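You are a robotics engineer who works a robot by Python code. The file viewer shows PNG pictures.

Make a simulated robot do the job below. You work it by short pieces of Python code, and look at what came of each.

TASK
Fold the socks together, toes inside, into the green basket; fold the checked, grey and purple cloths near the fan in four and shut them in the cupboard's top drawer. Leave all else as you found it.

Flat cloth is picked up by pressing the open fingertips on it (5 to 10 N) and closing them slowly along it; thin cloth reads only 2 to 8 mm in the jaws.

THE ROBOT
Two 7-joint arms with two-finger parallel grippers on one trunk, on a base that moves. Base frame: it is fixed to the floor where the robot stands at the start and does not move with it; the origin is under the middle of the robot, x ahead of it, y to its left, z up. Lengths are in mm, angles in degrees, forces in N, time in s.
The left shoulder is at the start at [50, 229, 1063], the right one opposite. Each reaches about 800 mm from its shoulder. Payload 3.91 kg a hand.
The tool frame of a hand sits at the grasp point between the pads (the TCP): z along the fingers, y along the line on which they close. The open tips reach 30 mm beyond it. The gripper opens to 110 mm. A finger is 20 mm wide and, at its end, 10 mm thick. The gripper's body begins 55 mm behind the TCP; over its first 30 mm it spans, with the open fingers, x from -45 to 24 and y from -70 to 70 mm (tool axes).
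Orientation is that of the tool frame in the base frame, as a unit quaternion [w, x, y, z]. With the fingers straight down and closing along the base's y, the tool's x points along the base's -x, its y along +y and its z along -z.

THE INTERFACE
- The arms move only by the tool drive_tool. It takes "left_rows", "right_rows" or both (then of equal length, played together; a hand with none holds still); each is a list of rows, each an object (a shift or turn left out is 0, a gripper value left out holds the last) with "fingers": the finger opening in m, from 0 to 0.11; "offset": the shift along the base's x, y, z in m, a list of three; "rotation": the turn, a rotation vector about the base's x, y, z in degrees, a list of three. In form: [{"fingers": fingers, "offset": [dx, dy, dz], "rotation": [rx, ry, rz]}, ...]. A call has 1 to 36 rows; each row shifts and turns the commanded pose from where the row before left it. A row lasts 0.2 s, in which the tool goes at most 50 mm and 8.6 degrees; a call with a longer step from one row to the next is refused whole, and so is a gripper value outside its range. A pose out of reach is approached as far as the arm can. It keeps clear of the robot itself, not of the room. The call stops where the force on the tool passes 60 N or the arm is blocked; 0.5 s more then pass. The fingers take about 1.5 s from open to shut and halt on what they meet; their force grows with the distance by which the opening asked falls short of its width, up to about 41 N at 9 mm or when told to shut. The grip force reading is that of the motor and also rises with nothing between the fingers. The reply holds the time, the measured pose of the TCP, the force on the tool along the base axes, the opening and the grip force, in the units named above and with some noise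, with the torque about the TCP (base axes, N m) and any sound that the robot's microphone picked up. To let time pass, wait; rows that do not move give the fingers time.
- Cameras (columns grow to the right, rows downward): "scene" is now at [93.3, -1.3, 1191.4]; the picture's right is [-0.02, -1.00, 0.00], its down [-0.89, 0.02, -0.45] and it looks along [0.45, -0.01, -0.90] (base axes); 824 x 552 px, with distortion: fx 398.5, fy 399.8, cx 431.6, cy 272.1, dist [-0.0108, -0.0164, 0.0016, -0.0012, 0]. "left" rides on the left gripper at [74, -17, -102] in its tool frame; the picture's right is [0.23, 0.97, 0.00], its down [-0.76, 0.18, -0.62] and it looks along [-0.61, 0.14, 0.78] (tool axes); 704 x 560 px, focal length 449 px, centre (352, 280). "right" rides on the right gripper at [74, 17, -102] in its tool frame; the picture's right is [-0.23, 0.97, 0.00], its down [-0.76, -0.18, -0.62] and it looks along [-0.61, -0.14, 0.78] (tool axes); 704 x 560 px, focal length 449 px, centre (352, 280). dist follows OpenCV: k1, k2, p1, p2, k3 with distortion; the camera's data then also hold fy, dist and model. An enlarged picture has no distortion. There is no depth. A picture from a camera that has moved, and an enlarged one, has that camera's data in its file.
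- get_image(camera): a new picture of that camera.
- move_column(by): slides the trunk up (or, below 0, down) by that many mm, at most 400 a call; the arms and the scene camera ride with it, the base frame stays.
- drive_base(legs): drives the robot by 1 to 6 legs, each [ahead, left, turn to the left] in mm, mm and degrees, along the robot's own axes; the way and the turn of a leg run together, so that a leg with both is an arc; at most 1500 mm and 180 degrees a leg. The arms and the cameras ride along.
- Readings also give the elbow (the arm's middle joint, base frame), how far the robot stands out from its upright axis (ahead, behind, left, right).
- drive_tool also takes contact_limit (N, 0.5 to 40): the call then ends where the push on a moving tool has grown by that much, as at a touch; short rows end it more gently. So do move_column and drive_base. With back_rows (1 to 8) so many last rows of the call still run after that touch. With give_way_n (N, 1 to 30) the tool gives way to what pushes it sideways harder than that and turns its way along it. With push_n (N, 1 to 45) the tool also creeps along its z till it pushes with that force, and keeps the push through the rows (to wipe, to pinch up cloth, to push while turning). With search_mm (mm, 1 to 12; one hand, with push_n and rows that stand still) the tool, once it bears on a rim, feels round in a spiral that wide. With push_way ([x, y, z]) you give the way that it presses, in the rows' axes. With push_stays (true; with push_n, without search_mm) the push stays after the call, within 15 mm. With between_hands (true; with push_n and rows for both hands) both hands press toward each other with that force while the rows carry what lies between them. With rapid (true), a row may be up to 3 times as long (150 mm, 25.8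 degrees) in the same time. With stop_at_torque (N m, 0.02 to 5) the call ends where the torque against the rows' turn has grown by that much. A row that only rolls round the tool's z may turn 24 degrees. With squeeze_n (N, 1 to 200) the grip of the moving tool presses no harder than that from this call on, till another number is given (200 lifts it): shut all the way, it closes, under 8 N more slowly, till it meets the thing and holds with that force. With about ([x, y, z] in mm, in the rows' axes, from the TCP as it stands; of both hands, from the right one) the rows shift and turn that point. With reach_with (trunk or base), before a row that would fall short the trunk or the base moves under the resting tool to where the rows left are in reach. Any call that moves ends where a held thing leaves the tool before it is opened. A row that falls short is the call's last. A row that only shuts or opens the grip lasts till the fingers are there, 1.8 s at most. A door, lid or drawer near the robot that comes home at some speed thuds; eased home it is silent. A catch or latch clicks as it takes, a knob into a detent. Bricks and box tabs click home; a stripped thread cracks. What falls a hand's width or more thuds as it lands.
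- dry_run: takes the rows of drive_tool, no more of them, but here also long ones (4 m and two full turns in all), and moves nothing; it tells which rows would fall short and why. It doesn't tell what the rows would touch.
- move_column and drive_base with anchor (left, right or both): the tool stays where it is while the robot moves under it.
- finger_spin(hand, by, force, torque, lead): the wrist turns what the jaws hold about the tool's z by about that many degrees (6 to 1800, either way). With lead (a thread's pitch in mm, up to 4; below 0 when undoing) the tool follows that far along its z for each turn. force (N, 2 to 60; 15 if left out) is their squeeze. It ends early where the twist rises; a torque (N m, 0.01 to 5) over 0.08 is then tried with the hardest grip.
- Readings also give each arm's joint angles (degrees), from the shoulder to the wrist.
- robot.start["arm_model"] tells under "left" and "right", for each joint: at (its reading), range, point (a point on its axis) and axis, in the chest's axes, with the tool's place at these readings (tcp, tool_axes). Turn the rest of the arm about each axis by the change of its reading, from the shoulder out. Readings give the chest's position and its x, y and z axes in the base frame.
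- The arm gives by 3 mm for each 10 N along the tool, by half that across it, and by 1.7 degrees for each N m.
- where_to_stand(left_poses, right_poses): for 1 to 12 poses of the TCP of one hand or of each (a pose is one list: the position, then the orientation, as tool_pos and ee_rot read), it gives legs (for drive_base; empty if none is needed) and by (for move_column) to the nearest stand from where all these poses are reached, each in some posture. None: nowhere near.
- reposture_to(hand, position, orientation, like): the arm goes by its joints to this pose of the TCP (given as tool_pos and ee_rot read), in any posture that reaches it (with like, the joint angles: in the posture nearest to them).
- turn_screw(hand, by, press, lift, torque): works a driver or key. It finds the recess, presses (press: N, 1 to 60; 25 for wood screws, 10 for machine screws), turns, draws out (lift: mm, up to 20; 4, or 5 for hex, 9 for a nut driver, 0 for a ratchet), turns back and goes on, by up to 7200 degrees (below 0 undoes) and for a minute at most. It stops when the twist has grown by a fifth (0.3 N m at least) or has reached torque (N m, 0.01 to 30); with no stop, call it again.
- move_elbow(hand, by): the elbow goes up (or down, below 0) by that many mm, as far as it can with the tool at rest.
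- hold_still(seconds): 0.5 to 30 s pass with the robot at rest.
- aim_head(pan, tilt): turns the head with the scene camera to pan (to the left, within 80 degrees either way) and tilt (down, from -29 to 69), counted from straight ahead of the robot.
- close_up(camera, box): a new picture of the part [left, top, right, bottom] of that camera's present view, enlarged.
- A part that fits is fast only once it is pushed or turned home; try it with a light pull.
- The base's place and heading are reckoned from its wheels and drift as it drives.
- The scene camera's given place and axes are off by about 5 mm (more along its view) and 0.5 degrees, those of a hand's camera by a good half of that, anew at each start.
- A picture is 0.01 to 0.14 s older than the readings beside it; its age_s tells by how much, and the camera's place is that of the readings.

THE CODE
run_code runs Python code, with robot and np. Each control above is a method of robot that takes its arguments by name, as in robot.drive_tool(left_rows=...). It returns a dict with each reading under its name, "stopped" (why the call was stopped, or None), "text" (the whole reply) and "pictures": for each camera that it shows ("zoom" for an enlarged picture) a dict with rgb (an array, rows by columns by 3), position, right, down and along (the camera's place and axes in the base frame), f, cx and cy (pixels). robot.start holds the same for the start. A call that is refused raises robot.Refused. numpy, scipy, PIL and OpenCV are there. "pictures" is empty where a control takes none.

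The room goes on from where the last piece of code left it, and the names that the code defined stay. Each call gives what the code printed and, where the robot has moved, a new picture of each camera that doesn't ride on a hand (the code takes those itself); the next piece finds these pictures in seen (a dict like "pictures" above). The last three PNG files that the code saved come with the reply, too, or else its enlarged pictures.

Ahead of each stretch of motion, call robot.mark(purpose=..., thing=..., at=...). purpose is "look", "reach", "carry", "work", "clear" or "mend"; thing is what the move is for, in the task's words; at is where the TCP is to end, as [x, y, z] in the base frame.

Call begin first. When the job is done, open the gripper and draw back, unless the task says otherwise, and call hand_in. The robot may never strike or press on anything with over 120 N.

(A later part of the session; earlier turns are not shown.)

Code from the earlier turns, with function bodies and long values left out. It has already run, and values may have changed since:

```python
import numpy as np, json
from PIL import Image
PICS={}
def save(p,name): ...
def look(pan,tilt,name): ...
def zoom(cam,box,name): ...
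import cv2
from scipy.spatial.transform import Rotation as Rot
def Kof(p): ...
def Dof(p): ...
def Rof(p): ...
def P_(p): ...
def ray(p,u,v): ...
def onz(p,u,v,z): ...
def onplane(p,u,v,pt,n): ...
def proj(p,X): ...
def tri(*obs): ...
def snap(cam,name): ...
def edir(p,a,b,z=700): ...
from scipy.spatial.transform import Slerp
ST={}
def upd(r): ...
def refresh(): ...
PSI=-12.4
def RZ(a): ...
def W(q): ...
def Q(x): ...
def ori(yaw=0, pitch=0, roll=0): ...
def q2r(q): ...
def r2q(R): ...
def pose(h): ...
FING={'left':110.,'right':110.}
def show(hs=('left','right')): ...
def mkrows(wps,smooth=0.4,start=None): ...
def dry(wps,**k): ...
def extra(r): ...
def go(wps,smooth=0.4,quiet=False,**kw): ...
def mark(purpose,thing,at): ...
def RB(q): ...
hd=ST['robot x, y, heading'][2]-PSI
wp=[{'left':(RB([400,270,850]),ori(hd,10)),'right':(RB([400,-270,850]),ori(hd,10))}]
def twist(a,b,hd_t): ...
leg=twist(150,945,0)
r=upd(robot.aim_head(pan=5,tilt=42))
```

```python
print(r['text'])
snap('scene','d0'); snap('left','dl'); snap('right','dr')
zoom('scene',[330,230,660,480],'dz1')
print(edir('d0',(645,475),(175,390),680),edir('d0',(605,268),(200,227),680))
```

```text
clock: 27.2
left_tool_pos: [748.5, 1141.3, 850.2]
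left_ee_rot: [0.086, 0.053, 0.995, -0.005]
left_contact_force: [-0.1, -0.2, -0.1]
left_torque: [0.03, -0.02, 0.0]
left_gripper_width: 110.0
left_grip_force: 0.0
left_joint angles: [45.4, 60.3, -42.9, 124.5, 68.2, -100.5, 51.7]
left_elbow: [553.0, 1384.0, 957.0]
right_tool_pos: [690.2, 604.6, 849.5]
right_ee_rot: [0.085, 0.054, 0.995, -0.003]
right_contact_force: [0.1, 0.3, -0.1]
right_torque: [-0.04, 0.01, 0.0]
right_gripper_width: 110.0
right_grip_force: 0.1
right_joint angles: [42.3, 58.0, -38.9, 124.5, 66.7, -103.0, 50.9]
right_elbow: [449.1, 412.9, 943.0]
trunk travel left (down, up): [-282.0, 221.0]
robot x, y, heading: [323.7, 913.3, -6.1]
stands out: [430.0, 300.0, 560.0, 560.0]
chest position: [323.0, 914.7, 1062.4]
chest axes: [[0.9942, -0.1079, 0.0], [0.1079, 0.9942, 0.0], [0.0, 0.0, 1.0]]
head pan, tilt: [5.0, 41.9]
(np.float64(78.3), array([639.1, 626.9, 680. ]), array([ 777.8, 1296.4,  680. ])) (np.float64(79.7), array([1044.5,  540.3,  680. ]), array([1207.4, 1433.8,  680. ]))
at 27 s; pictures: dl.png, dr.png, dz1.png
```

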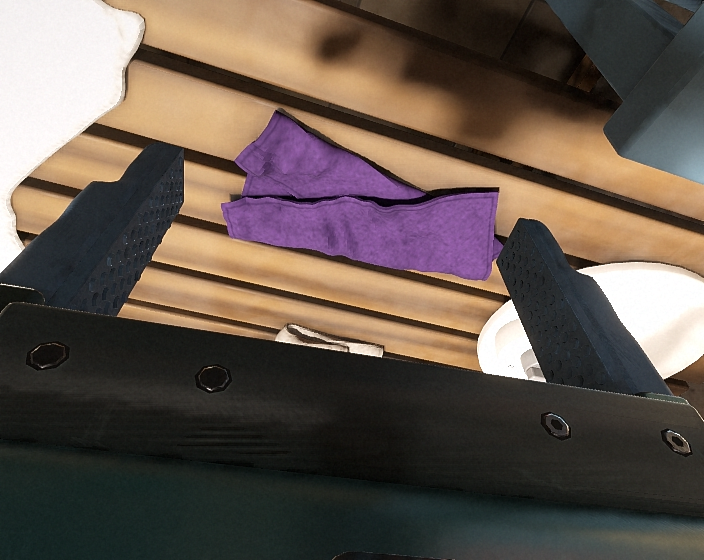

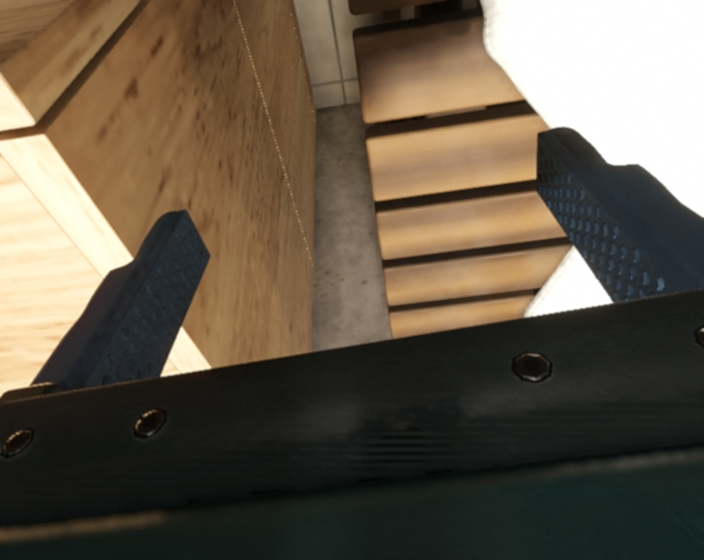

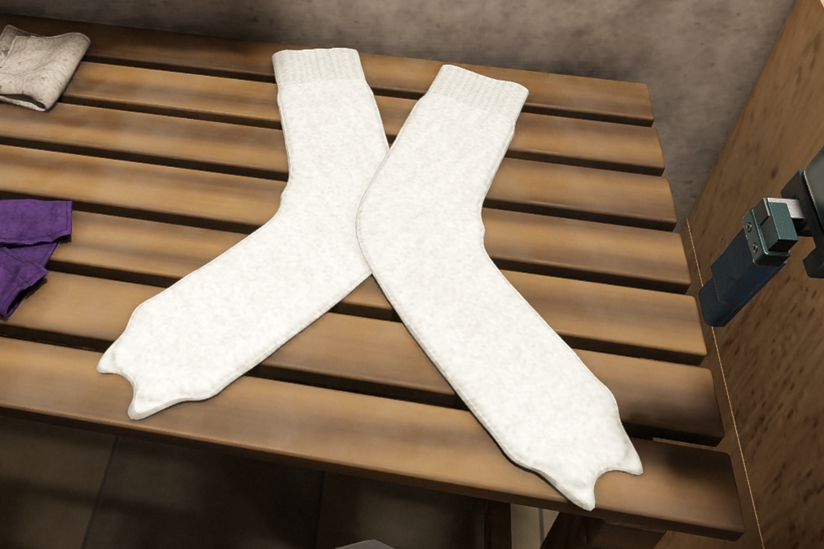

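```python
zoom('scene',[200,290,360,397],'dz2')
zoom('scene',[260,220,380,300],'dz3')
zoom('left',[200,80,520,320],'dlz')
print(edir('dz1',(742,540),(0,408),680),edir('dz1',(699,362),(500,330),680))
```

```text
(np.float64(78.5), array([637.6, 626.9, 680. ]), array([ 730.1, 1082.8,  680. ])) (np.float64(78.0), array([754.2, 607. , 680. ]), array([782.3, 739. , 680. ]))
at 27 s; pictures: dz2.png, dz3.png, dlz.png
```

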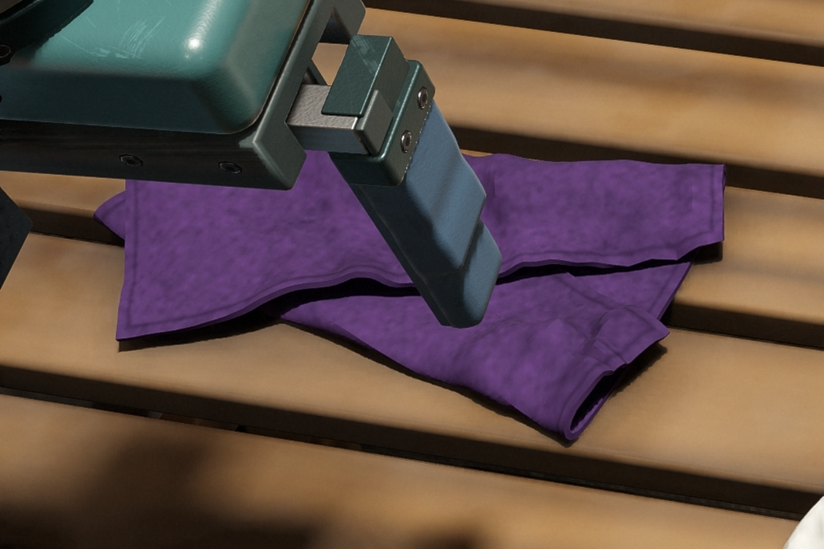

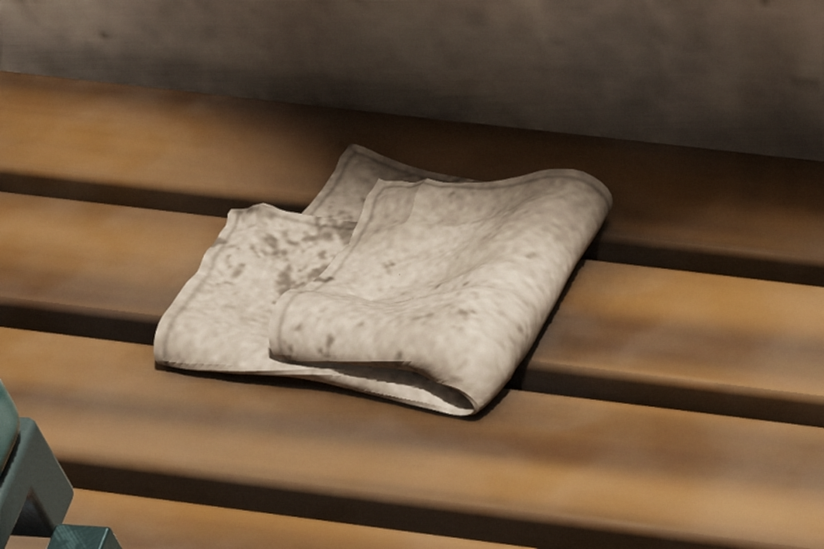

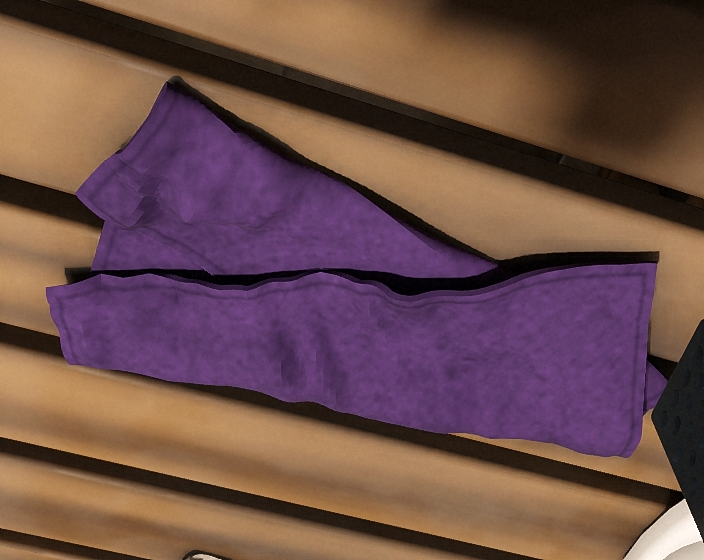

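```python
PSI=-11.6
def triq(*o):
    X,e=tri(*o); return Q(X),e
def onq(p,u,v,z=None): return Q(onz(p,u,v,ZT if z is None else z))
def prq(p,X): return proj(p,W(np.atleast_2d(X)))
print('purple c1',triq(('dz2',118,338),('dlz',657,263)))
print('purple c2',triq(('dz2',723,242),('dlz',47,287)))
print('purple c3',triq(('dz2',669,333),('dlz',77,194)))
print('purple fold',triq(('dz2',568,440),('dlz',168,82)))
print('purple fold2',triq(('dz2',725,165),('dlz',66,362)))
print('slat end',triq(('dz1',722,434),('dr',354,31)))
print('slat end',triq(('dz1',713,370),('dr',364,124)))
print('slat end',triq(('dz1',697,298),('dr',375,202)))
print('cab corner',triq(('d0',772,420),('dr',0,135)))
show()
```

```text
purple c1 (array([ 582.1, 1403.7,  660.3]), [2.0, 2.0])
purple c2 (array([ 640.3, 1209.1,  686.6]), [0.2, 0.2])
purple c3 (array([ 602.7, 1213.7,  685.3]), [0.2, 0.2])
purple fold (array([ 562.6, 1232.2,  678.8]), [0.8, 0.8])
purple fold2 (array([ 670.9, 1219.4,  688. ]), [0.0, 0.0])
slat end (array([555.8, 742. , 686.4]), [5.4, 5.4])
slat end (array([607.4, 739.4, 683.3]), [2.1, 2.1])
slat end (array([667.6, 740.1, 683.2]), [1.1, 1.1])
cab corner (array([500.7, 670.2, 848.9]), [5.6, 5.6])
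left p [ 503.7 1268.5  850.2] z [0.17, 0.02, -0.99] y [-0.1, 1.0, -0.0] w 110.0 gf 0.0 F [-0.1 -0.2 -0.1] elb [ 263.4 1466.9  957. ] q [45.4, 60.3, -42.9, 124.5, 68.2, -100.5, 51.7]
right p [554.5 731.  849.5] z [0.17, 0.02, -0.99] y [-0.09, 1.0, 0.0] w 110.0 gf 0.1 F [ 0.   0.3 -0.1] elb [356.9 494.8 943. ] q [42.3, 58.0, -38.9, 124.5, 66.7, -103.0, 50.9]
robot [133.4 959.7] 5.5 chest z 1062.4 t 27.2 stopped None
at 27 s; pictures: none, as the robot has not moved
```

```python
ZT=678
zoom('scene',[620,170,824,460],'dz4')
zoom('right',[0,0,330,400],'drz')
```

```text
at 27 s; pictures: dz4.png, drz.png
```

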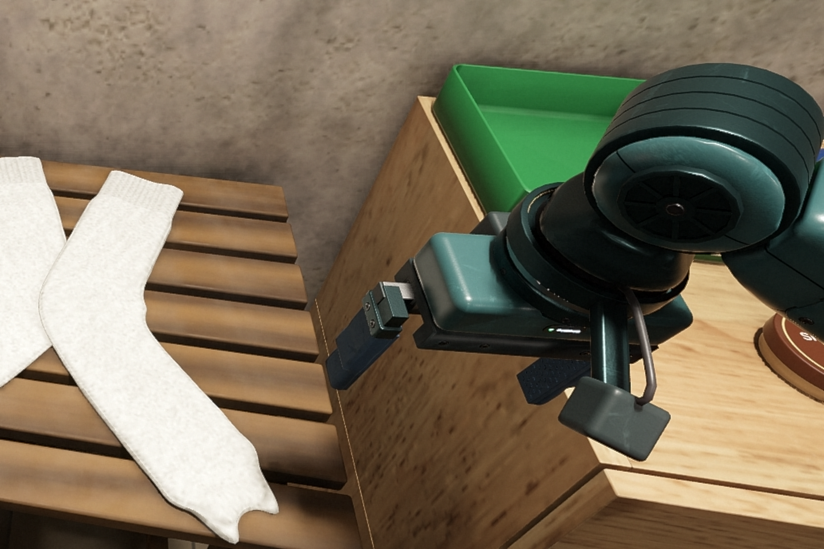

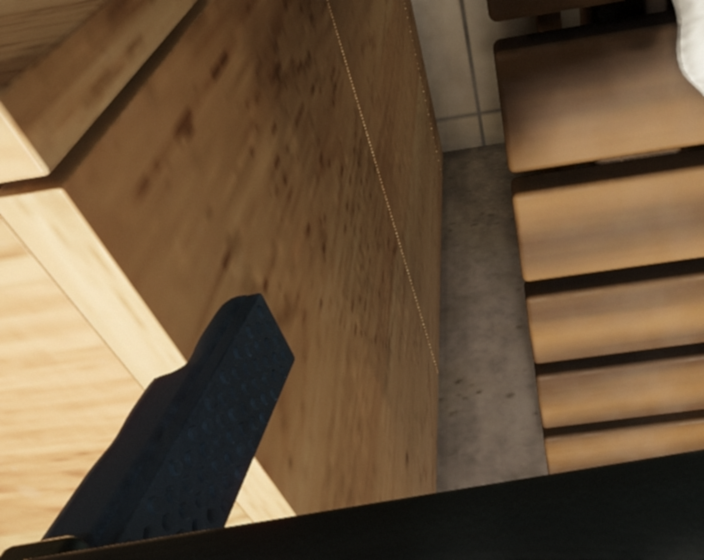

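```python
X,e=triq(('dz4',600,464),('drz',62,187)); print('cab top corner',X,e); ZC=X[2]
print('cab back',onq('dz4',418,97,ZC),'right cam edge',onq('drz',295,512,ZC))
print('floor corner',onq('drz',442,153,0))
from PIL import ImageDraw
def topview(p,a0,a1,b0,b1,z=None,s=1.5,name='top',grid=50,pts=None):
    z=ZT if z is None else z; p=P_(p)
    A=np.arange(a1,a0,-1/s);B=np.arange(b1,b0,-1/s)
    AA,BB=np.meshgrid(A,B,indexing='ij')
    uv=prq(p,np.c_[AA.ravel(),BB.ravel(),np.full(AA.size,z)]).reshape(*AA.shape,2).astype(np.float32)
    im=Image.fromarray(cv2.remap(p['rgb'],uv[...,0],uv[...,1],cv2.INTER_CUBIC)); d=ImageDraw.Draw(im,'RGBA')
    for a in range(int(np.ceil(a0/grid))*grid,int(a1)+1,grid):
        d.line([(0,(a1-a)*s),(im.width,(a1-a)*s)],fill=(0,255,255,90)); d.text((2,(a1-a)*s),str(a),fill=(255,255,0,255))
    for b in range(int(np.ceil(b0/grid))*grid,int(b1)+1,grid):
        d.line([((b1-b)*s,0),((b1-b)*s,im.height)],fill=(0,255,255,90)); d.text(((b1-b)*s+2,2),str(b),fill=(255,255,0,255))
    for q in (pts or []):
        x,y=(b1-q[1])*s,(a1-q[0])*s; d.ellipse([x-3,y-3,x+3,y+3],fill=(255,0,0,255))
    im.save(name+'.png')
topview('d0',460,960,620,1700,s=1.1,name='top1')
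topview('dz1',460,960,720,1260,z=ZT+3,s=1.8,name='top2')
```

```text
cab top corner [513.6 659.5 828.8] [2.1, 2.1]
cab back [885.9 664.  828.8] right cam edge [630.5 657.6 828.8]
floor corner [936.2 636.2   0. ]
at 27 s; pictures: top1.png, top2.png
```

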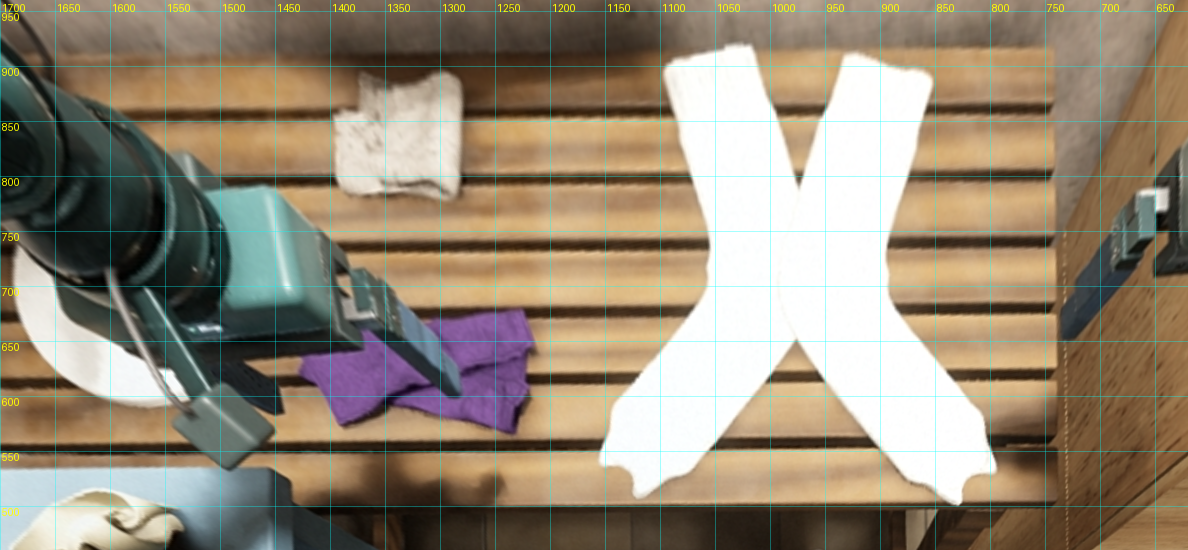

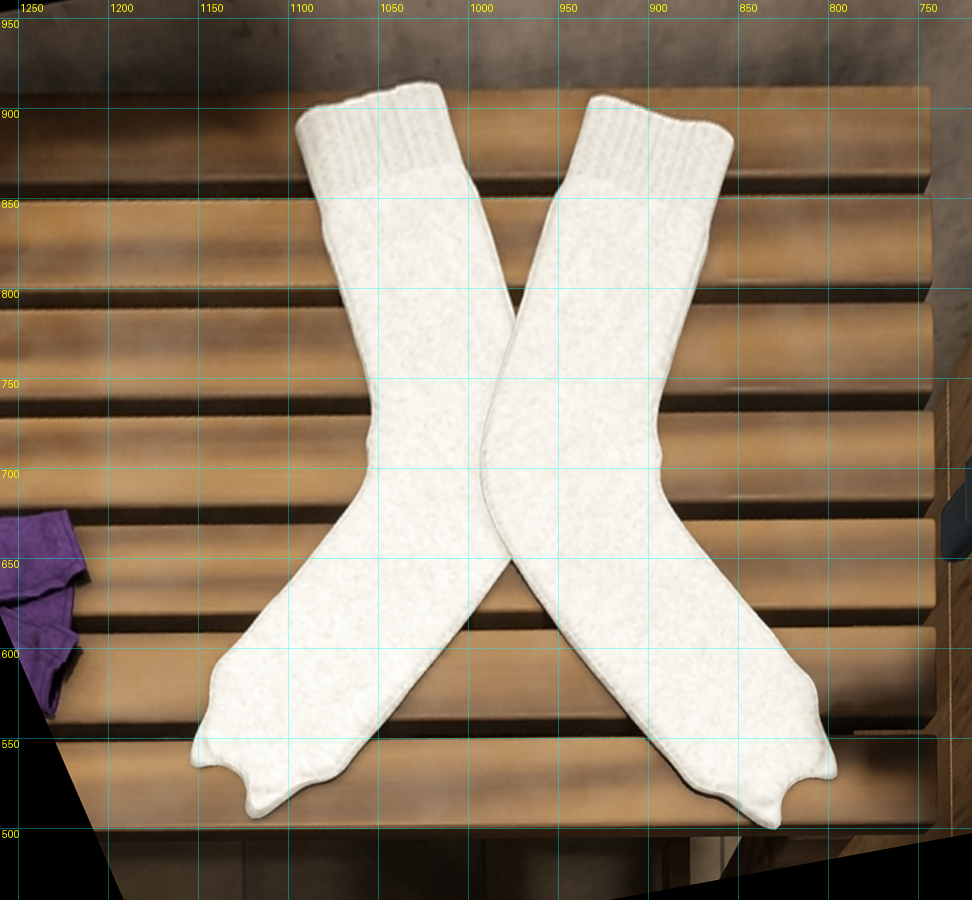

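```python
ZT=678
def tip(pt,R,h=0):
    """TCP position for the lowest fingertip edge being at pt (+h in z)"""
    z=R.apply([0,0,1]);x=R.apply([1,0,0])
    e=30*z+(-np.sign(x[2])*8*x if abs(x[2])>0.1 else 0)
    return np.array(pt,float)-e+[0,0,h]
def hyp(wps,stand):
    x,y,hd=ST['robot x, y, heading']; c=Q([x,y,0]); dR=RZ(hd-PSI-stand[2]); s=np.array([stand[0],stand[1],0])
    out=[]
    for w in wps:
        w2=dict(w)
        for h in('left','right'):
            if h in w:
                g=list(w[h])+[None]*2
                w2[h]=(None if g[0] is None else c+dR.apply(np.array(g[0],float)-s),None if g[1] is None else dR*g[1],g[2])
        out.append(w2)
    return out
def flipwps():
    Rr=ori(-5,28);Rl=ori(-5,0)
    A=np.array([872,880,ZT]);B=np.array([538,822,ZT])
    w=[{'left':(tip(B,Rl,100)+[0,150,0],Rl,50),'right':(tip(A,Rr,100),Rr,50)},
       {'left':(tip(B,Rl,40),Rl),'right':(tip(A,Rr,40),Rr)},
       {'left':(tip(B,Rl,0),Rl),'right':(tip(A,Rr,0),Rr)}]
    for t in (45,90,135,175):
        th=np.radians(t);ro=-35*max(0,(t-60)/115)
        Rl2=ori(0,0,ro);Rr2=ori(0,28,ro)
        w.append({'left':(tip([540,974-155*np.cos(th),ZT+150*np.sin(th)],Rl2),Rl2),'right':(tip([874,974-98*np.cos(th),ZT+100*np.sin(th)+8],Rr2),Rr2)})
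    return w
for stand in [(133,960,5.5),(220,980,0),(220,960,10),(220,960,20),(250,980,10)]:
    print(stand); dry(hyp(flipwps(),stand))
```

```text
(133, 960, 5.5)
dry 28 rows: left hand would fall short: row 13, 14 (row 13: the arm would meet the other arm; short by 17.0 mm and 0.0 degrees; another posture of the arm reaches the last pose; with reach_with the robot looks for a place from which the rows are in reach)
right hand would fall short: row 14, 19, 20, 21, 22, 23, 24, 25, 26, 27, 28 (row 14: the arm would meet the other arm; short by 12.0 mm and 0.0 degrees; no clear posture reaches the last pose from here; it does with the base 141.0 mm ahead and 141.0 to the left and the trunk moved by -150.0; with reach_with the robot looks for a place from which the rows are in reach)
(220, 980, 0)
dry 27 rows: right hand would fall short: row 22, 23, 24, 25, 26, 27 (row 22: joint 2 at its end (1 is at the shoulder); short by 5.0 mm and 1.0 degrees; no clear posture reaches the last pose from here; it does with the base 141.0 mm ahead and 141.0 to the left; with reach_with the robot looks for a place from which the rows are in reach)
(220, 960, 10)
dry 28 rows: right hand would fall short: row 25, 26, 27, 28 (row 25: joint 2 at its end (1 is at the shoulder); short by 22.0 mm and 4.0 degrees; no clear posture reaches the last pose from here; it does with the base 100.0 mm ahead and 0.0 to the left and the trunk moved by -150.0; with reach_with the robot looks for a place from which the rows are in reach)
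(220, 960, 20)
dry 29 rows: left hand would fall short: row 15, 16 (row 15: joint 2 at its end (1 is at the shoulder); short by 29.0 mm and 0.0 degrees; another posture of the arm reaches the last pose; with reach_with the robot looks for a place from which the rows are in reach)
right hand would fall short: row 27, 28, 29 (row 27: the arm is stretched; short by 4.0 mm and 1.0 degrees; the last pose is in reach with the trunk moved by -150.0 mm; with reach_with the robot looks for a place from which the rows are in reach)
(250, 980, 10)
dry 28 rows: right hand would fall short: row 26, 27, 28 (row 26: joint 2 at its end (1 is at the shoulder); short by 8.0 mm and 1.0 degrees; the last pose is in reach with the trunk moved by -200.0 mm; with reach_with the robot looks for a place from which the rows are in reach)
at 27 s; pictures: scene
```

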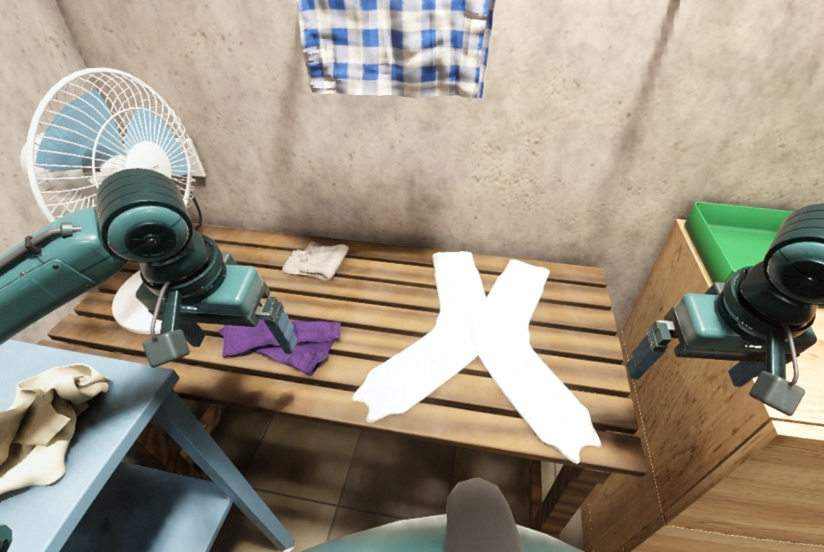

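```python
def hyp(wps,stand):
    x,y,hd=ST['robot x, y, heading']; c=Q([x,y,0]); dR=RZ(hd-PSI-stand[2]); s=np.array([stand[0],stand[1],stand[3] if len(stand)>3 else 0])
    out=[]
    for w in wps:
        w2=dict(w)
        for h in('left','right'):
            if h in w:
                g=list(w[h])+[None]*2
                w2[h]=(None if g[0] is None else c+dR.apply(np.array(g[0],float)-s),None if g[1] is None else dR*g[1],g[2])
        out.append(w2)
    return out
def flipwps(rr=-20):
    Rr=ori(-5,28);Rl=ori(-5,0)
    A=np.array([872,880,ZT]);B=np.array([538,822,ZT])
    w=[{'left':(tip(B,Rl,100)+[0,150,0],Rl,50),'right':(tip(A,Rr,100),Rr,50)},
       {'left':(tip(B,Rl,40),Rl),'right':(tip(A,Rr,40),Rr)},
       {'left':(tip(B,Rl,0),Rl),'right':(tip(A,Rr,0),Rr)}]
    for t in (45,90,135,175):
        th=np.radians(t);k=max(0,(t-60)/115)
        Rl2=ori(0,0,-35*k);Rr2=ori(0,28,rr*k)
        w.append({'left':(tip([540,974-155*np.cos(th),ZT+150*np.sin(th)],Rl2),Rl2),'right':(tip([874,974-98*np.cos(th),ZT+100*np.sin(th)+8],Rr2),Rr2)})
    return w
for stand in [(240,1000,8,0),(240,1000,8,-60),(240,1020,5.5,0),(240,1020,5.5,-60),(240,990,12,-60)]:
    print(stand); dry(hyp(flipwps(),stand))
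```

```text
(240, 1000, 8, 0)
dry 28 rows: left hand would fall short: row 15 (row 15: joint 2 at its end (1 is at the shoulder); short by 8.0 mm and 0.0 degrees; another posture of the arm reaches the last pose; with reach_with the robot looks for a place from which the rows are in reach)
(240, 1000, 8, -60)
dry 28 rows: left hand would fall short: row 15 (row 15: joint 2 at its end (1 is at the shoulder); short by 9.0 mm and 0.0 degrees; another posture of the arm reaches the last pose; with reach_with the robot looks for a place from which the rows are in reach)
(240, 1020, 5.5, 0)
dry 28 rows: left hand would fall short: row 15 (row 15: joint 2 at its end (1 is at the shoulder); short by 21.0 mm and 0.0 degrees; another posture of the arm reaches the last pose; with reach_with the robot looks for a place from which the rows are in reach)
(240, 1020, 5.5, -60)
dry 28 rows: left hand would fall short: row 15 (row 15: joint 2 at its end (1 is at the shoulder); short by 19.0 mm and 0.0 degrees; another posture of the arm reaches the last pose; with reach_with the robot looks for a place from which the rows are in reach)
(240, 990, 12, -60)
dry 29 rows: left hand would fall short: row 15 (row 15: joint 2 at its end (1 is at the shoulder); short by 19.0 mm and 0.0 degrees; another posture of the arm reaches the last pose; with reach_with the robot looks for a place from which the rows are in reach)
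at 27 s; pictures: scene
```

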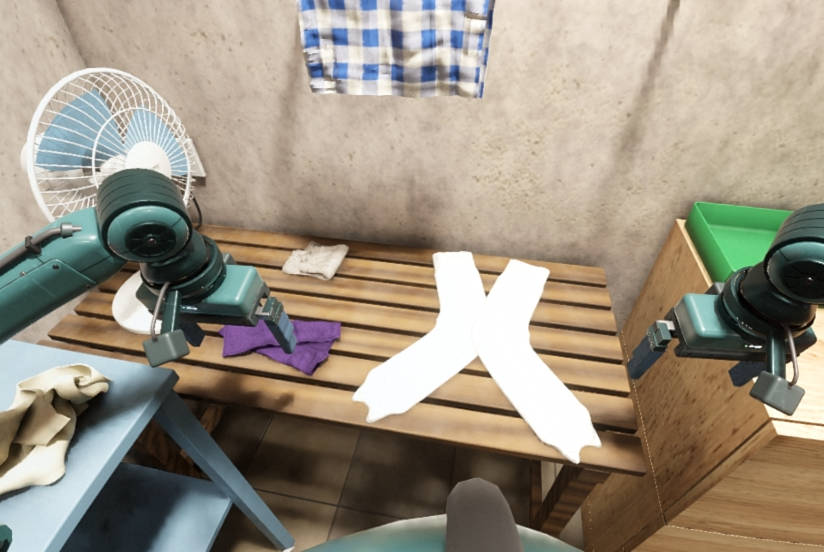

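```python
for stand in [(240,985,5.5,0),(240,995,2,0),(245,985,2,0),(235,975,4,0),(250,990,0,0)]:
    print(stand); dry(hyp(flipwps(),stand))
show()
```

```text
(240, 985, 5.5, 0)
dry 28 rows: right hand would fall short: row 27, 28 (row 27: joint 2 at its end (1 is at the shoulder); short by 17.0 mm and 2.0 degrees; the last pose is in reach with the trunk moved by -100.0 mm; with reach_with the robot looks for a place from which the rows are in reach)
(240, 995, 2, 0)
dry 27 rows: right hand would fall short: row 25, 26, 27 (row 25: joint 2 at its end (1 is at the shoulder); short by 9.0 mm and 1.0 degrees; no clear posture reaches the last pose from here; it does with the base 100.0 mm ahead and 0.0 to the left; it does with the tool turned by [16.0, -19.0, 17.0] degrees about the base axes; with reach_with the robot looks for a place from which the rows are in reach)
(245, 985, 2, 0)
dry 27 rows: right hand would fall short: row 25, 26, 27 (row 25: joint 2 at its end (1 is at the shoulder); short by 15.0 mm and 1.0 degrees; no clear posture reaches the last pose from here; it does with the base 100.0 mm ahead and 0.0 to the left; it does with the tool turned by [16.0, -19.0, 17.0] degrees about the base axes; with reach_with the robot looks for a place from which the rows are in reach)
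(235, 975, 4, 0)
dry 27 rows: right hand would fall short: row 25, 26, 27 (row 25: joint 2 at its end (1 is at the shoulder); short by 23.0 mm and 2.0 degrees; no clear posture reaches the last pose from here; it does with the base 100.0 mm ahead and 0.0 to the left; with reach_with the robot looks for a place from which the rows are in reach)
(250, 990, 0, 0)
dry 27 rows: right hand would fall short: row 25, 26, 27 (row 25: joint 2 at its end (1 is at the shoulder); short by 18.0 mm and 2.0 degrees; no clear posture reaches the last pose from here; it does with the base 100.0 mm ahead and 0.0 to the left; it does with the tool turned by [17.0, -18.0, 17.0] degrees about the base axes; with reach_with the robot looks for a place from which the rows are in reach)
left p [ 503.7 1268.5  850.2] z [0.17, 0.02, -0.99] y [-0.1, 1.0, -0.0] w 110.0 gf 0.0 F [-0.1 -0.2 -0.1] elb [ 263.4 1466.9  957. ] q [45.4, 60.3, -42.9, 124.5, 68.2, -100.5, 51.7]
right p [554.5 731.  849.5] z [0.17, 0.02, -0.99] y [-0.09, 1.0, 0.0] w 110.0 gf 0.1 F [ 0.   0.3 -0.1] elb [356.9 494.8 943. ] q [42.3, 58.0, -38.9, 124.5, 66.7, -103.0, 50.9]
robot [133.4 959.7] 5.5 chest z 1062.4 t 27.2 stopped None
at 27 s; pictures: scene
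```

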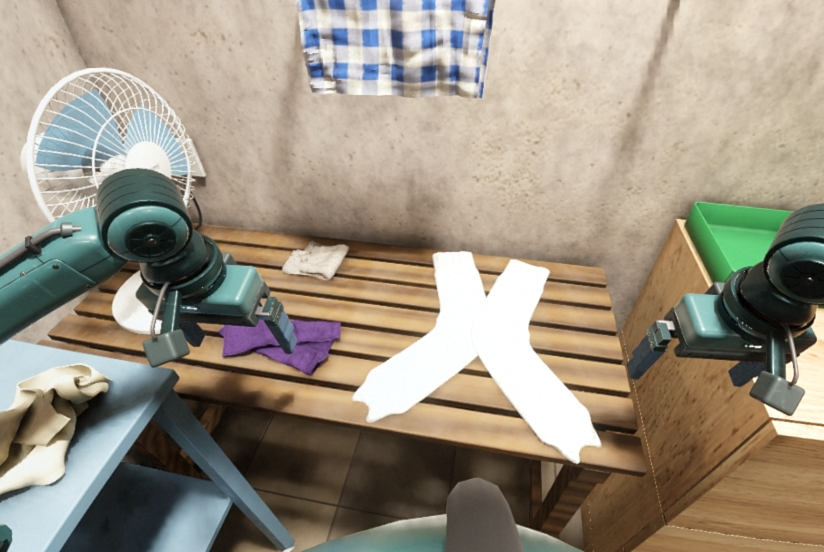

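```python
mark("reach","socks",[660,780,850])
leg=twist(240,1000,7); print(leg)
r=upd(robot.drive_base(legs=[leg])); extra(r); show()
r=upd(robot.aim_head(pan=-5,tilt=50))
snap('scene','e0'); snap('left','el'); snap('right','er')
uv=prq('e0',[[930,1200,ZT],[930,750,ZT],[480,1200,ZT],[480,750,ZT]]); print(uv)
def zoomq(cam,a0,a1,b0,b1,name,z=None):
    z=ZT if z is None else z
    p=robot.get_image(camera=cam)['pictures'][cam]
    uv=prq(p,[[a,b,z] for a in(a0,a1) for b in(b0,b1)]);H,Wd=p['rgb'].shape[:2]
    box=[int(max(0,uv[:,0].min())),int(max(0,uv[:,1].min())),int(min(Wd,uv[:,0].max())),int(min(H,uv[:,1].max()))]
    return zoom(cam,box,name)
zoomq('scene',480,930,770,1180,'ez')
topview('ez',460,960,720,1260,z=ZT+3,s=1.8,name='top2')
```

```text
[110.30929956658152, 28.426077652472152, 1.5000000000000002]
left p [ 607.3 1318.9  850.2] z [0.17, 0.02, -0.99] y [-0.12, 0.99, 0.0] w 110.0 gf 0.0 F [-0.1 -0.  -0.1] elb [ 362.6 1511.7  957. ] q [45.4, 60.3, -42.9, 124.5, 68.2, -100.6, 51.7]
right p [670.9 783.1 849.5] z [0.17, 0.02, -0.99] y [-0.12, 0.99, 0.0] w 110.0 gf 0.0 F [0.4 0.3 0.1] elb [478.7 542.4 943. ] q [42.3, 58.0, -38.9, 124.5, 66.7, -103.0, 50.9]
robot [ 243.8 1000.5] 6.9 chest z 1062.2 t 28.6 stopped None
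[[344.1 218.8]
 [574.7 224.3]
 [280.7 466.3]
 [646.4 478.4]]
at 30 s; pictures: scene, er.png, ez.png, top2.png
```

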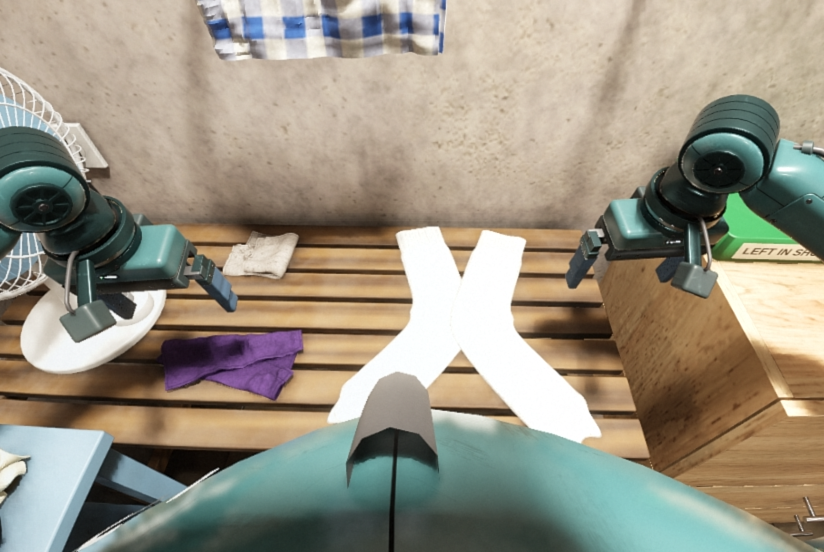

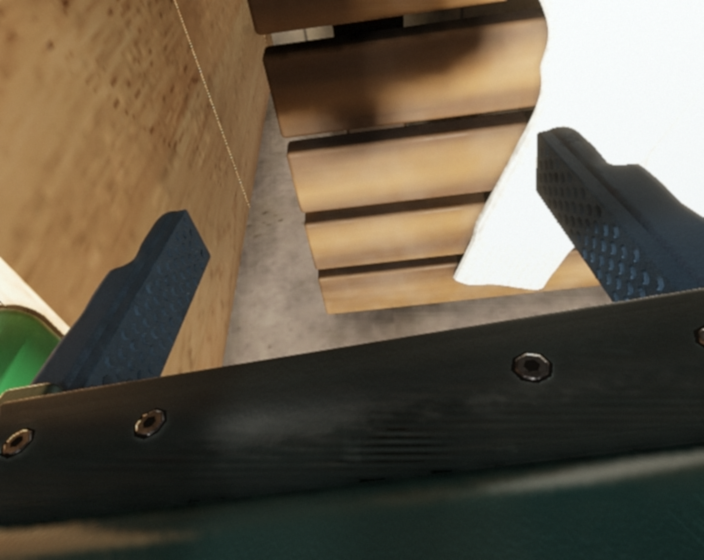

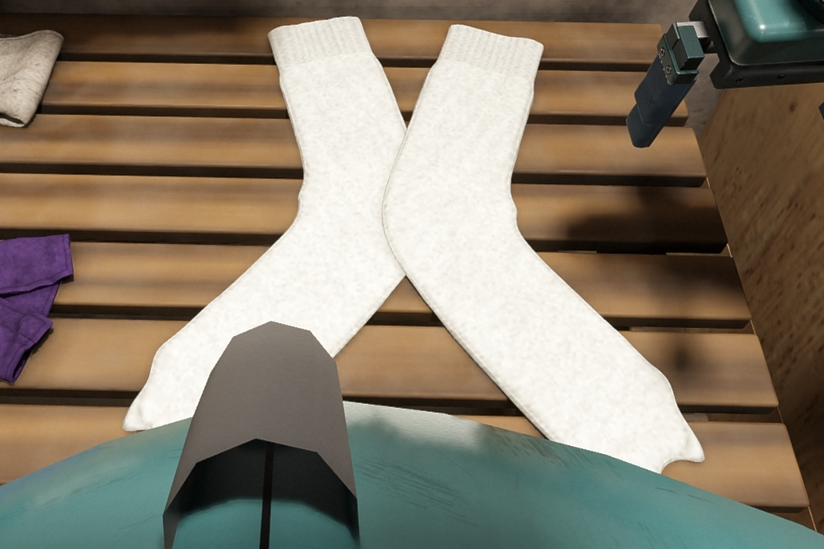

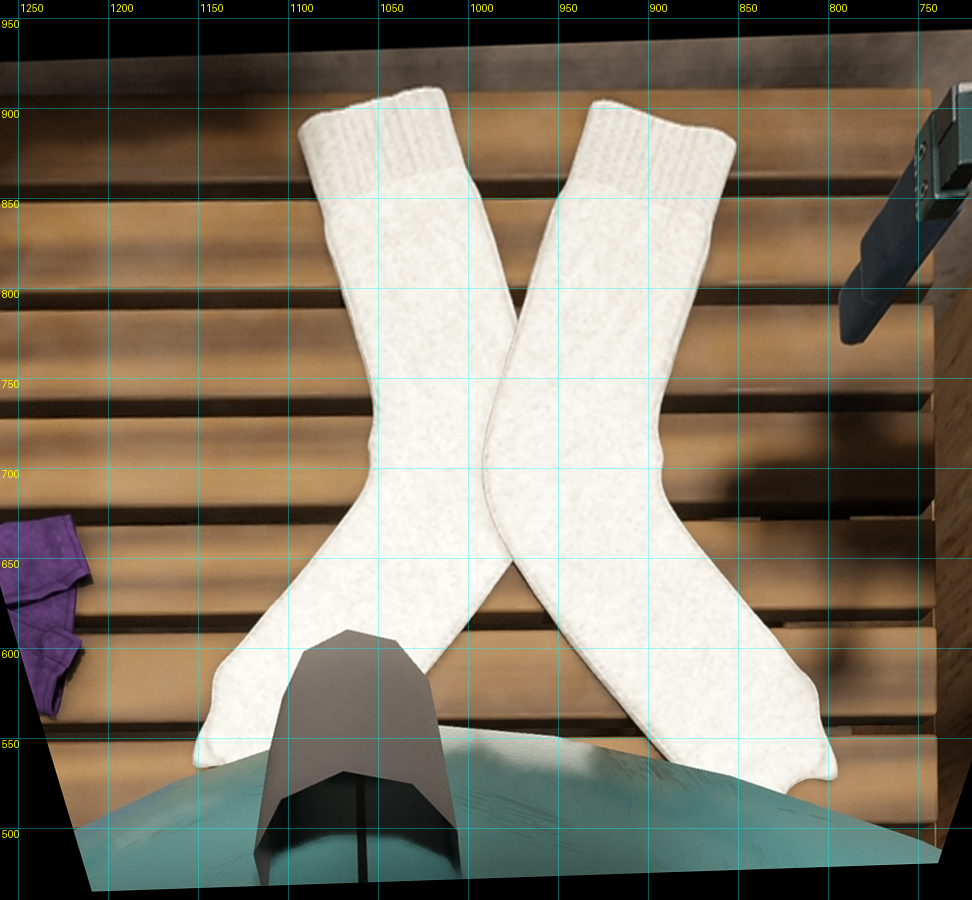

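```python
print('chk BL',triq(('d0',311,93),('e0',220,58)),'BR',triq(('d0',477,97),('e0',438,53)),'BRback',triq(('d0',483,98),('e0',443,53)))
print('grey corner',onq('el',300,200))
zoom('scene',[180,0,470,100],'ez2')
zoomq('left',760,920,1260,1420,'elz')
Image.fromarray(PICS['el']['rgb']).save('el.png')
```

```text
chk BL (array([ 816.9, 1264.8, 1023.9]), [0.9, 0.9]) BR (array([ 762.3, 1016.4, 1051.1]), [0.2, 0.2]) BRback (array([ 796.2, 1011.3, 1038.7]), [0.5, 0.5])
grey corner [ 729.2 1316.1  678. ]
at 30 s; pictures: ez2.png, elz.png, el.png
```

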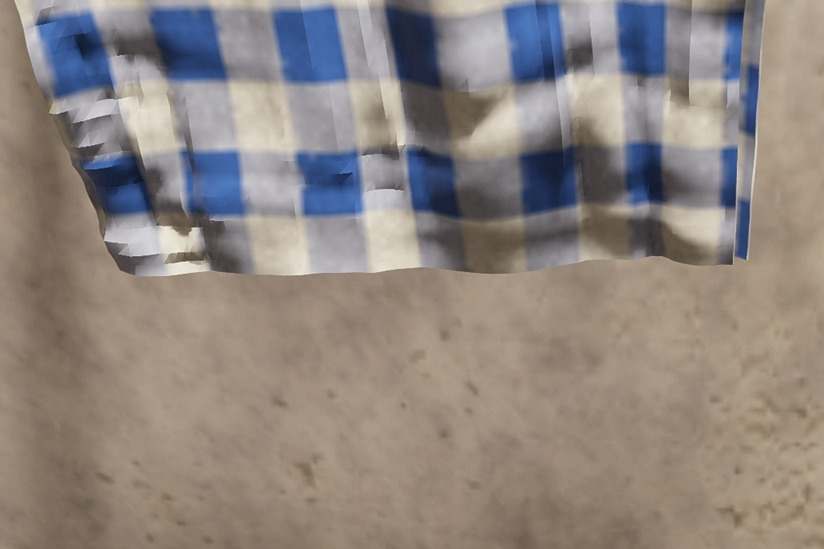

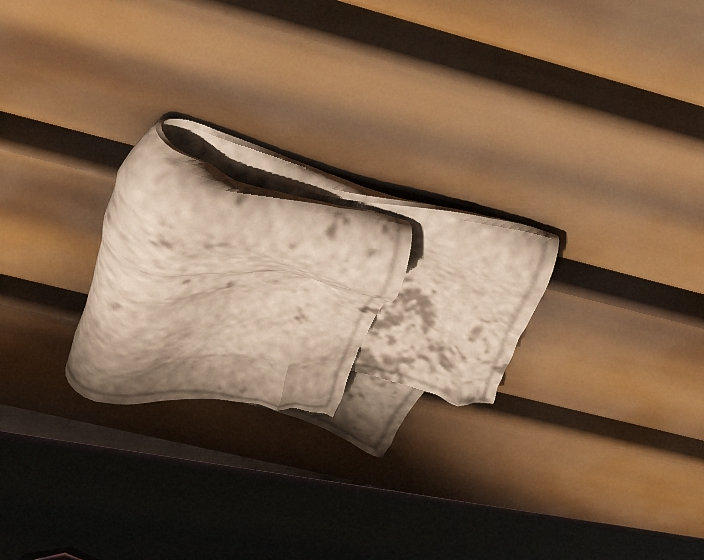

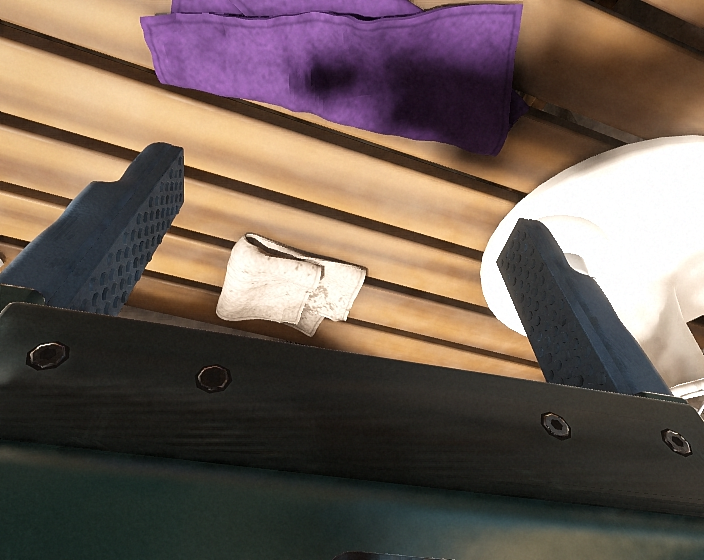

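```python
Rr=ori(-5,28);Rl=ori(-5,0)
A=np.array([869,886,ZT]);B=np.array([538,830,ZT])
wp=[{'left':(tip(B,Rl,70)+[5,90,0],Rl,50),'right':(tip(A,Rr,65)+[-25,-10,0],Rr,50),'v':220},
    {'left':(tip(B,Rl,18),Rl,45),'right':(tip(A,Rr,18),Rr,45),'v':140}]
r=dry(wp)
if 'every row' in r['text']:
    mark("reach","socks",tip(B,Rl,0))
    go(wp); snap('left','fl'); snap('right','fr')
```

```text
dry 16 rows: every row is in reach
  > left joints allow a turn about the tool's z of: [260.0, 0.0]
  > right joints allow a turn about the tool's z of: [50.0, -250.0]
left p [538.3 829.9 726.1] z [-0.0, 0.0, -1.0] y [0.08, 1.0, 0.0] w 47.0 gf 0.2 F [ 0.1 -0.2  0.2] elb [ 523.8 1129.5  924. ] q [60.4, -22.4, -93.3, 74.1, 61.7, -90.6, 85.5]
right p [861.7 886.5 726.3] z [0.47, -0.04, -0.88] y [0.09, 1.0, 0.0] w 45.5 gf 0.0 F [0.1 0.2 0.2] elb [555.1 687.6 881.1] q [48.4, 25.8, -54.2, 79.1, 29.0, -77.6, 53.0]
robot [ 244.3 1000.7] 6.9 chest z 1062.1 t 33.5 stopped None
at 34 s; pictures: scene, fl.png, fr.png
```

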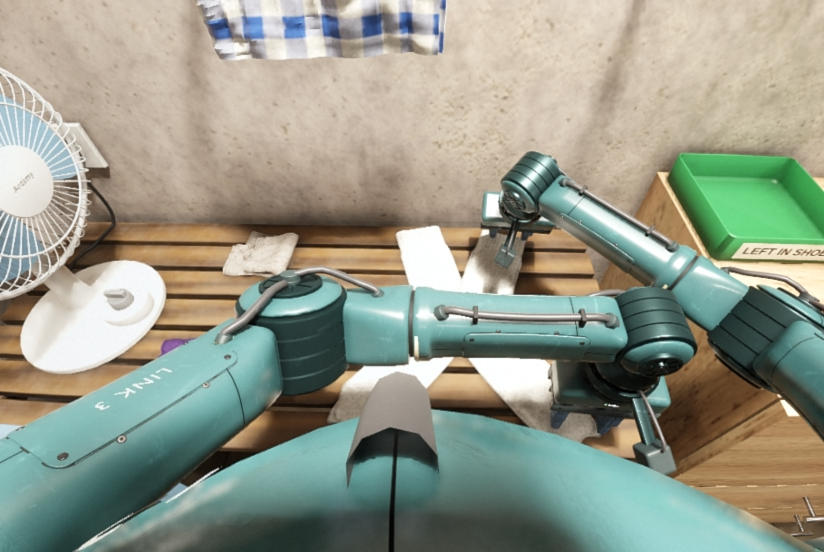

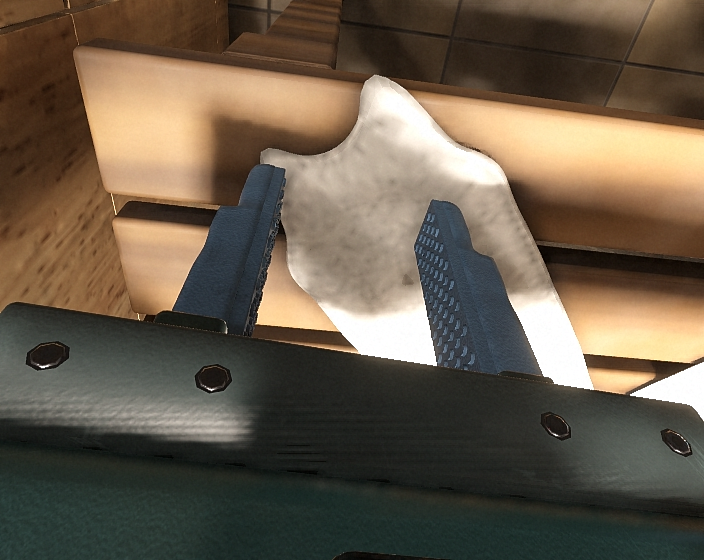

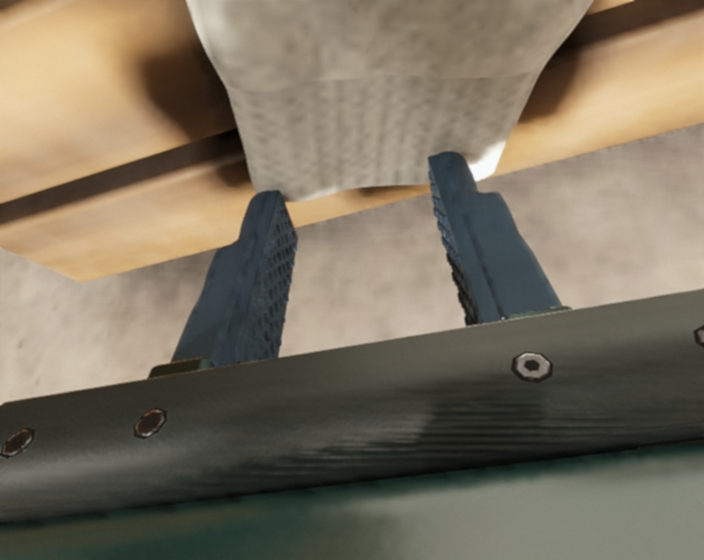

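```python
print('toe tips',onq('fl',262,151,ZT+3),onq('fl',377,75,ZT+3),'edge',onq('fl',283,230,ZT+3),'slat',onq('fl',106,193),onq('fl',75,48))
print('cuff',onq('fr',256,195,ZT+3),onq('fr',492,175,ZT+3),onq('fr',228,95,ZT+3))
print(triq(('fl',262,151),('ez',704,460)),triq(('fr',492,175),('ez',451,25)),triq(('fl',106,193),('ez',781,422)))
def flip(A,B,A2,B2,hA=100,hB=150,rl=-35,rr=-20):
    w=[]
    for t in (35,65,90,115,145,180):
        th=np.radians(t);k=t/180;s=(1-np.cos(th))/2
        Rl2=ori(-5+5*k,0,rl*k);Rr2=ori(-5+5*k,28,rr*max(0,(t-45)/135))
        w.append({'left':(tip(B+(B2-B)*s,Rl2,hB*np.sin(th)),Rl2),'right':(tip(A+(A2-A)*s,Rr2,hA*np.sin(th)),Rr2),'v':130})
    return w
A2=np.array([876,1078,ZT+14]);B2=np.array([545,1135,ZT+16])
dry([{'left':(tip(B,Rl,0),),'right':(tip(A,Rr,0),)}]+flip(A,B,A2,B2));
```

```text
toe tips [527.6 797.8 681. ] [497.9 832.3 681. ] edge [558.4 806.5 681. ] slat [553.6 740.5 678. ] [504.3 740.5 678. ]
cuff [877.7 849.1 681. ] [904.2 935.5 681. ] [832.4 864.2 681. ]
(array([525. , 798.6, 688.2]), [0.5, 0.5]) (array([892.3, 933. , 689.9]), [1.2, 1.2]) (array([554.3, 739.8, 676.9]), [0.1, 0.1])
dry 22 rows: right hand would fall short: row 22 (row 22: joint 2 at its end (1 is at the shoulder); short by 4.0 mm and 0.0 degrees; the last pose is in reach with the trunk moved by -50.0 mm; with reach_with the robot looks for a place from which the rows are in reach)
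at 34 s; pictures: scene
```

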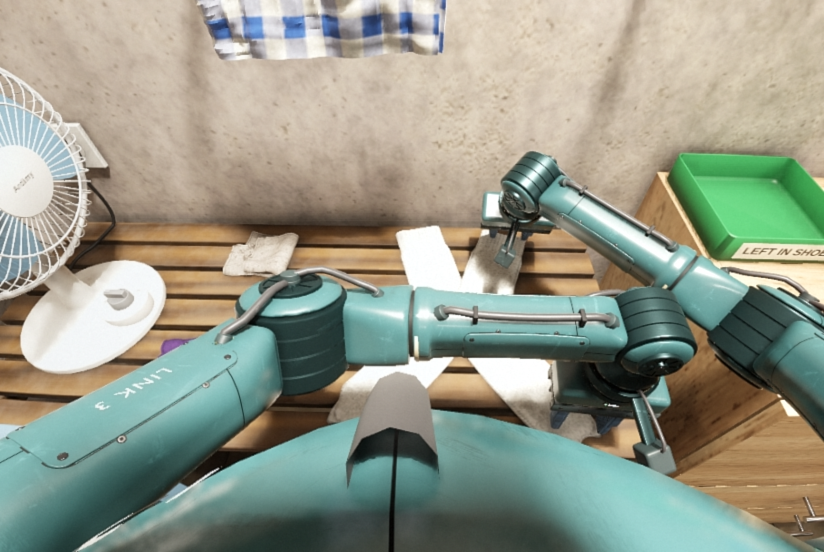

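```python
ZT=677
def pinch(hs,n=7,step=6,**kw):
    f0=max(FING[h] for h in hs); k=max(2,int(np.ceil((f0-9)/step)))
    rows={}
    for h in hs:
        fs=list(np.linspace(FING[h],9,k+1)[1:])+[0]
        rows[h+'_rows']=[{'fingers':float(f/1000)} for f in fs]
    r=upd(robot.drive_tool(**rows,push_n=n,push_way=[0,0,-1],**kw)); extra(r)
    for h in hs: FING[h]=0.
    show(hs); return r
def press(hs,n=7,k=3):
    r=upd(robot.drive_tool(**{h+'_rows':[{} for _ in range(k)] for h in hs},push_n=n,push_way=[0,0,-1])); extra(r); show(hs); return r
A=np.array([843,893,ZT]);B=np.array([538,831,ZT])
mark("reach","socks",tip(B,Rl,0))
go([{'left':(tip(B,Rl,8),),'right':(tip(A,Rr,9),),'v':100}])
press(['left','right'],7)
snap('left','gl'); snap('right','gr')
```

```text
> left joints allow a turn about the tool's z of: [260.0, 0.0]
  > right joints allow a turn about the tool's z of: [50.0, -270.0]
left p [537.7 830.7 714.8] z [-0.0, 0.0, -1.0] y [0.08, 1.0, 0.0] w 43.0 gf 0.0 F [ 0.1 -0.1  0.3] elb [ 520.5 1129.6  918. ] q [59.4, -22.2, -94.3, 73.4, 60.9, -89.5, 85.2]
right p [836.6 893.6 717.3] z [0.47, -0.04, -0.88] y [0.09, 1.0, -0.0] w 45.5 gf 0.2 F [ 1.2 -0.7  2.2] elb [544.4 681.2 871. ] q [45.3, 26.9, -54.8, 84.7, 26.9, -79.2, 56.5]
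robot [ 244.3 1000.7] 6.9 chest z 1062.1 t 34.9 stopped None
  > left joints allow a turn about the tool's z of: [260.0, -10.0]
  > right joints allow a turn about the tool's z of: [50.0, -270.0]
left p [536.5 829.5 713.5] z [0.01, 0.0, -1.0] y [0.09, 1.0, 0.0] w 44.8 gf 0.0 F [-0.2 -1.4  6.8] elb [ 519.5 1128.4  918.2] q [59.2, -22.4, -94.6, 73.2, 60.4, -89.3, 85.2]
right p [836.7 893.7 716.9] z [0.47, -0.04, -0.88] y [0.09, 1.0, 0.0] w 45.2 gf 0.1 F [ 0.2 -1.9  7.3] elb [543.  681.  870.1] q [45.1, 26.8, -54.8, 84.6, 26.7, -78.9, 56.5]
robot [ 244.3 1000.7] 6.9 chest z 1062.1 t 36.3 stopped None
at 36 s; pictures: scene, gl.png, gr.png
```

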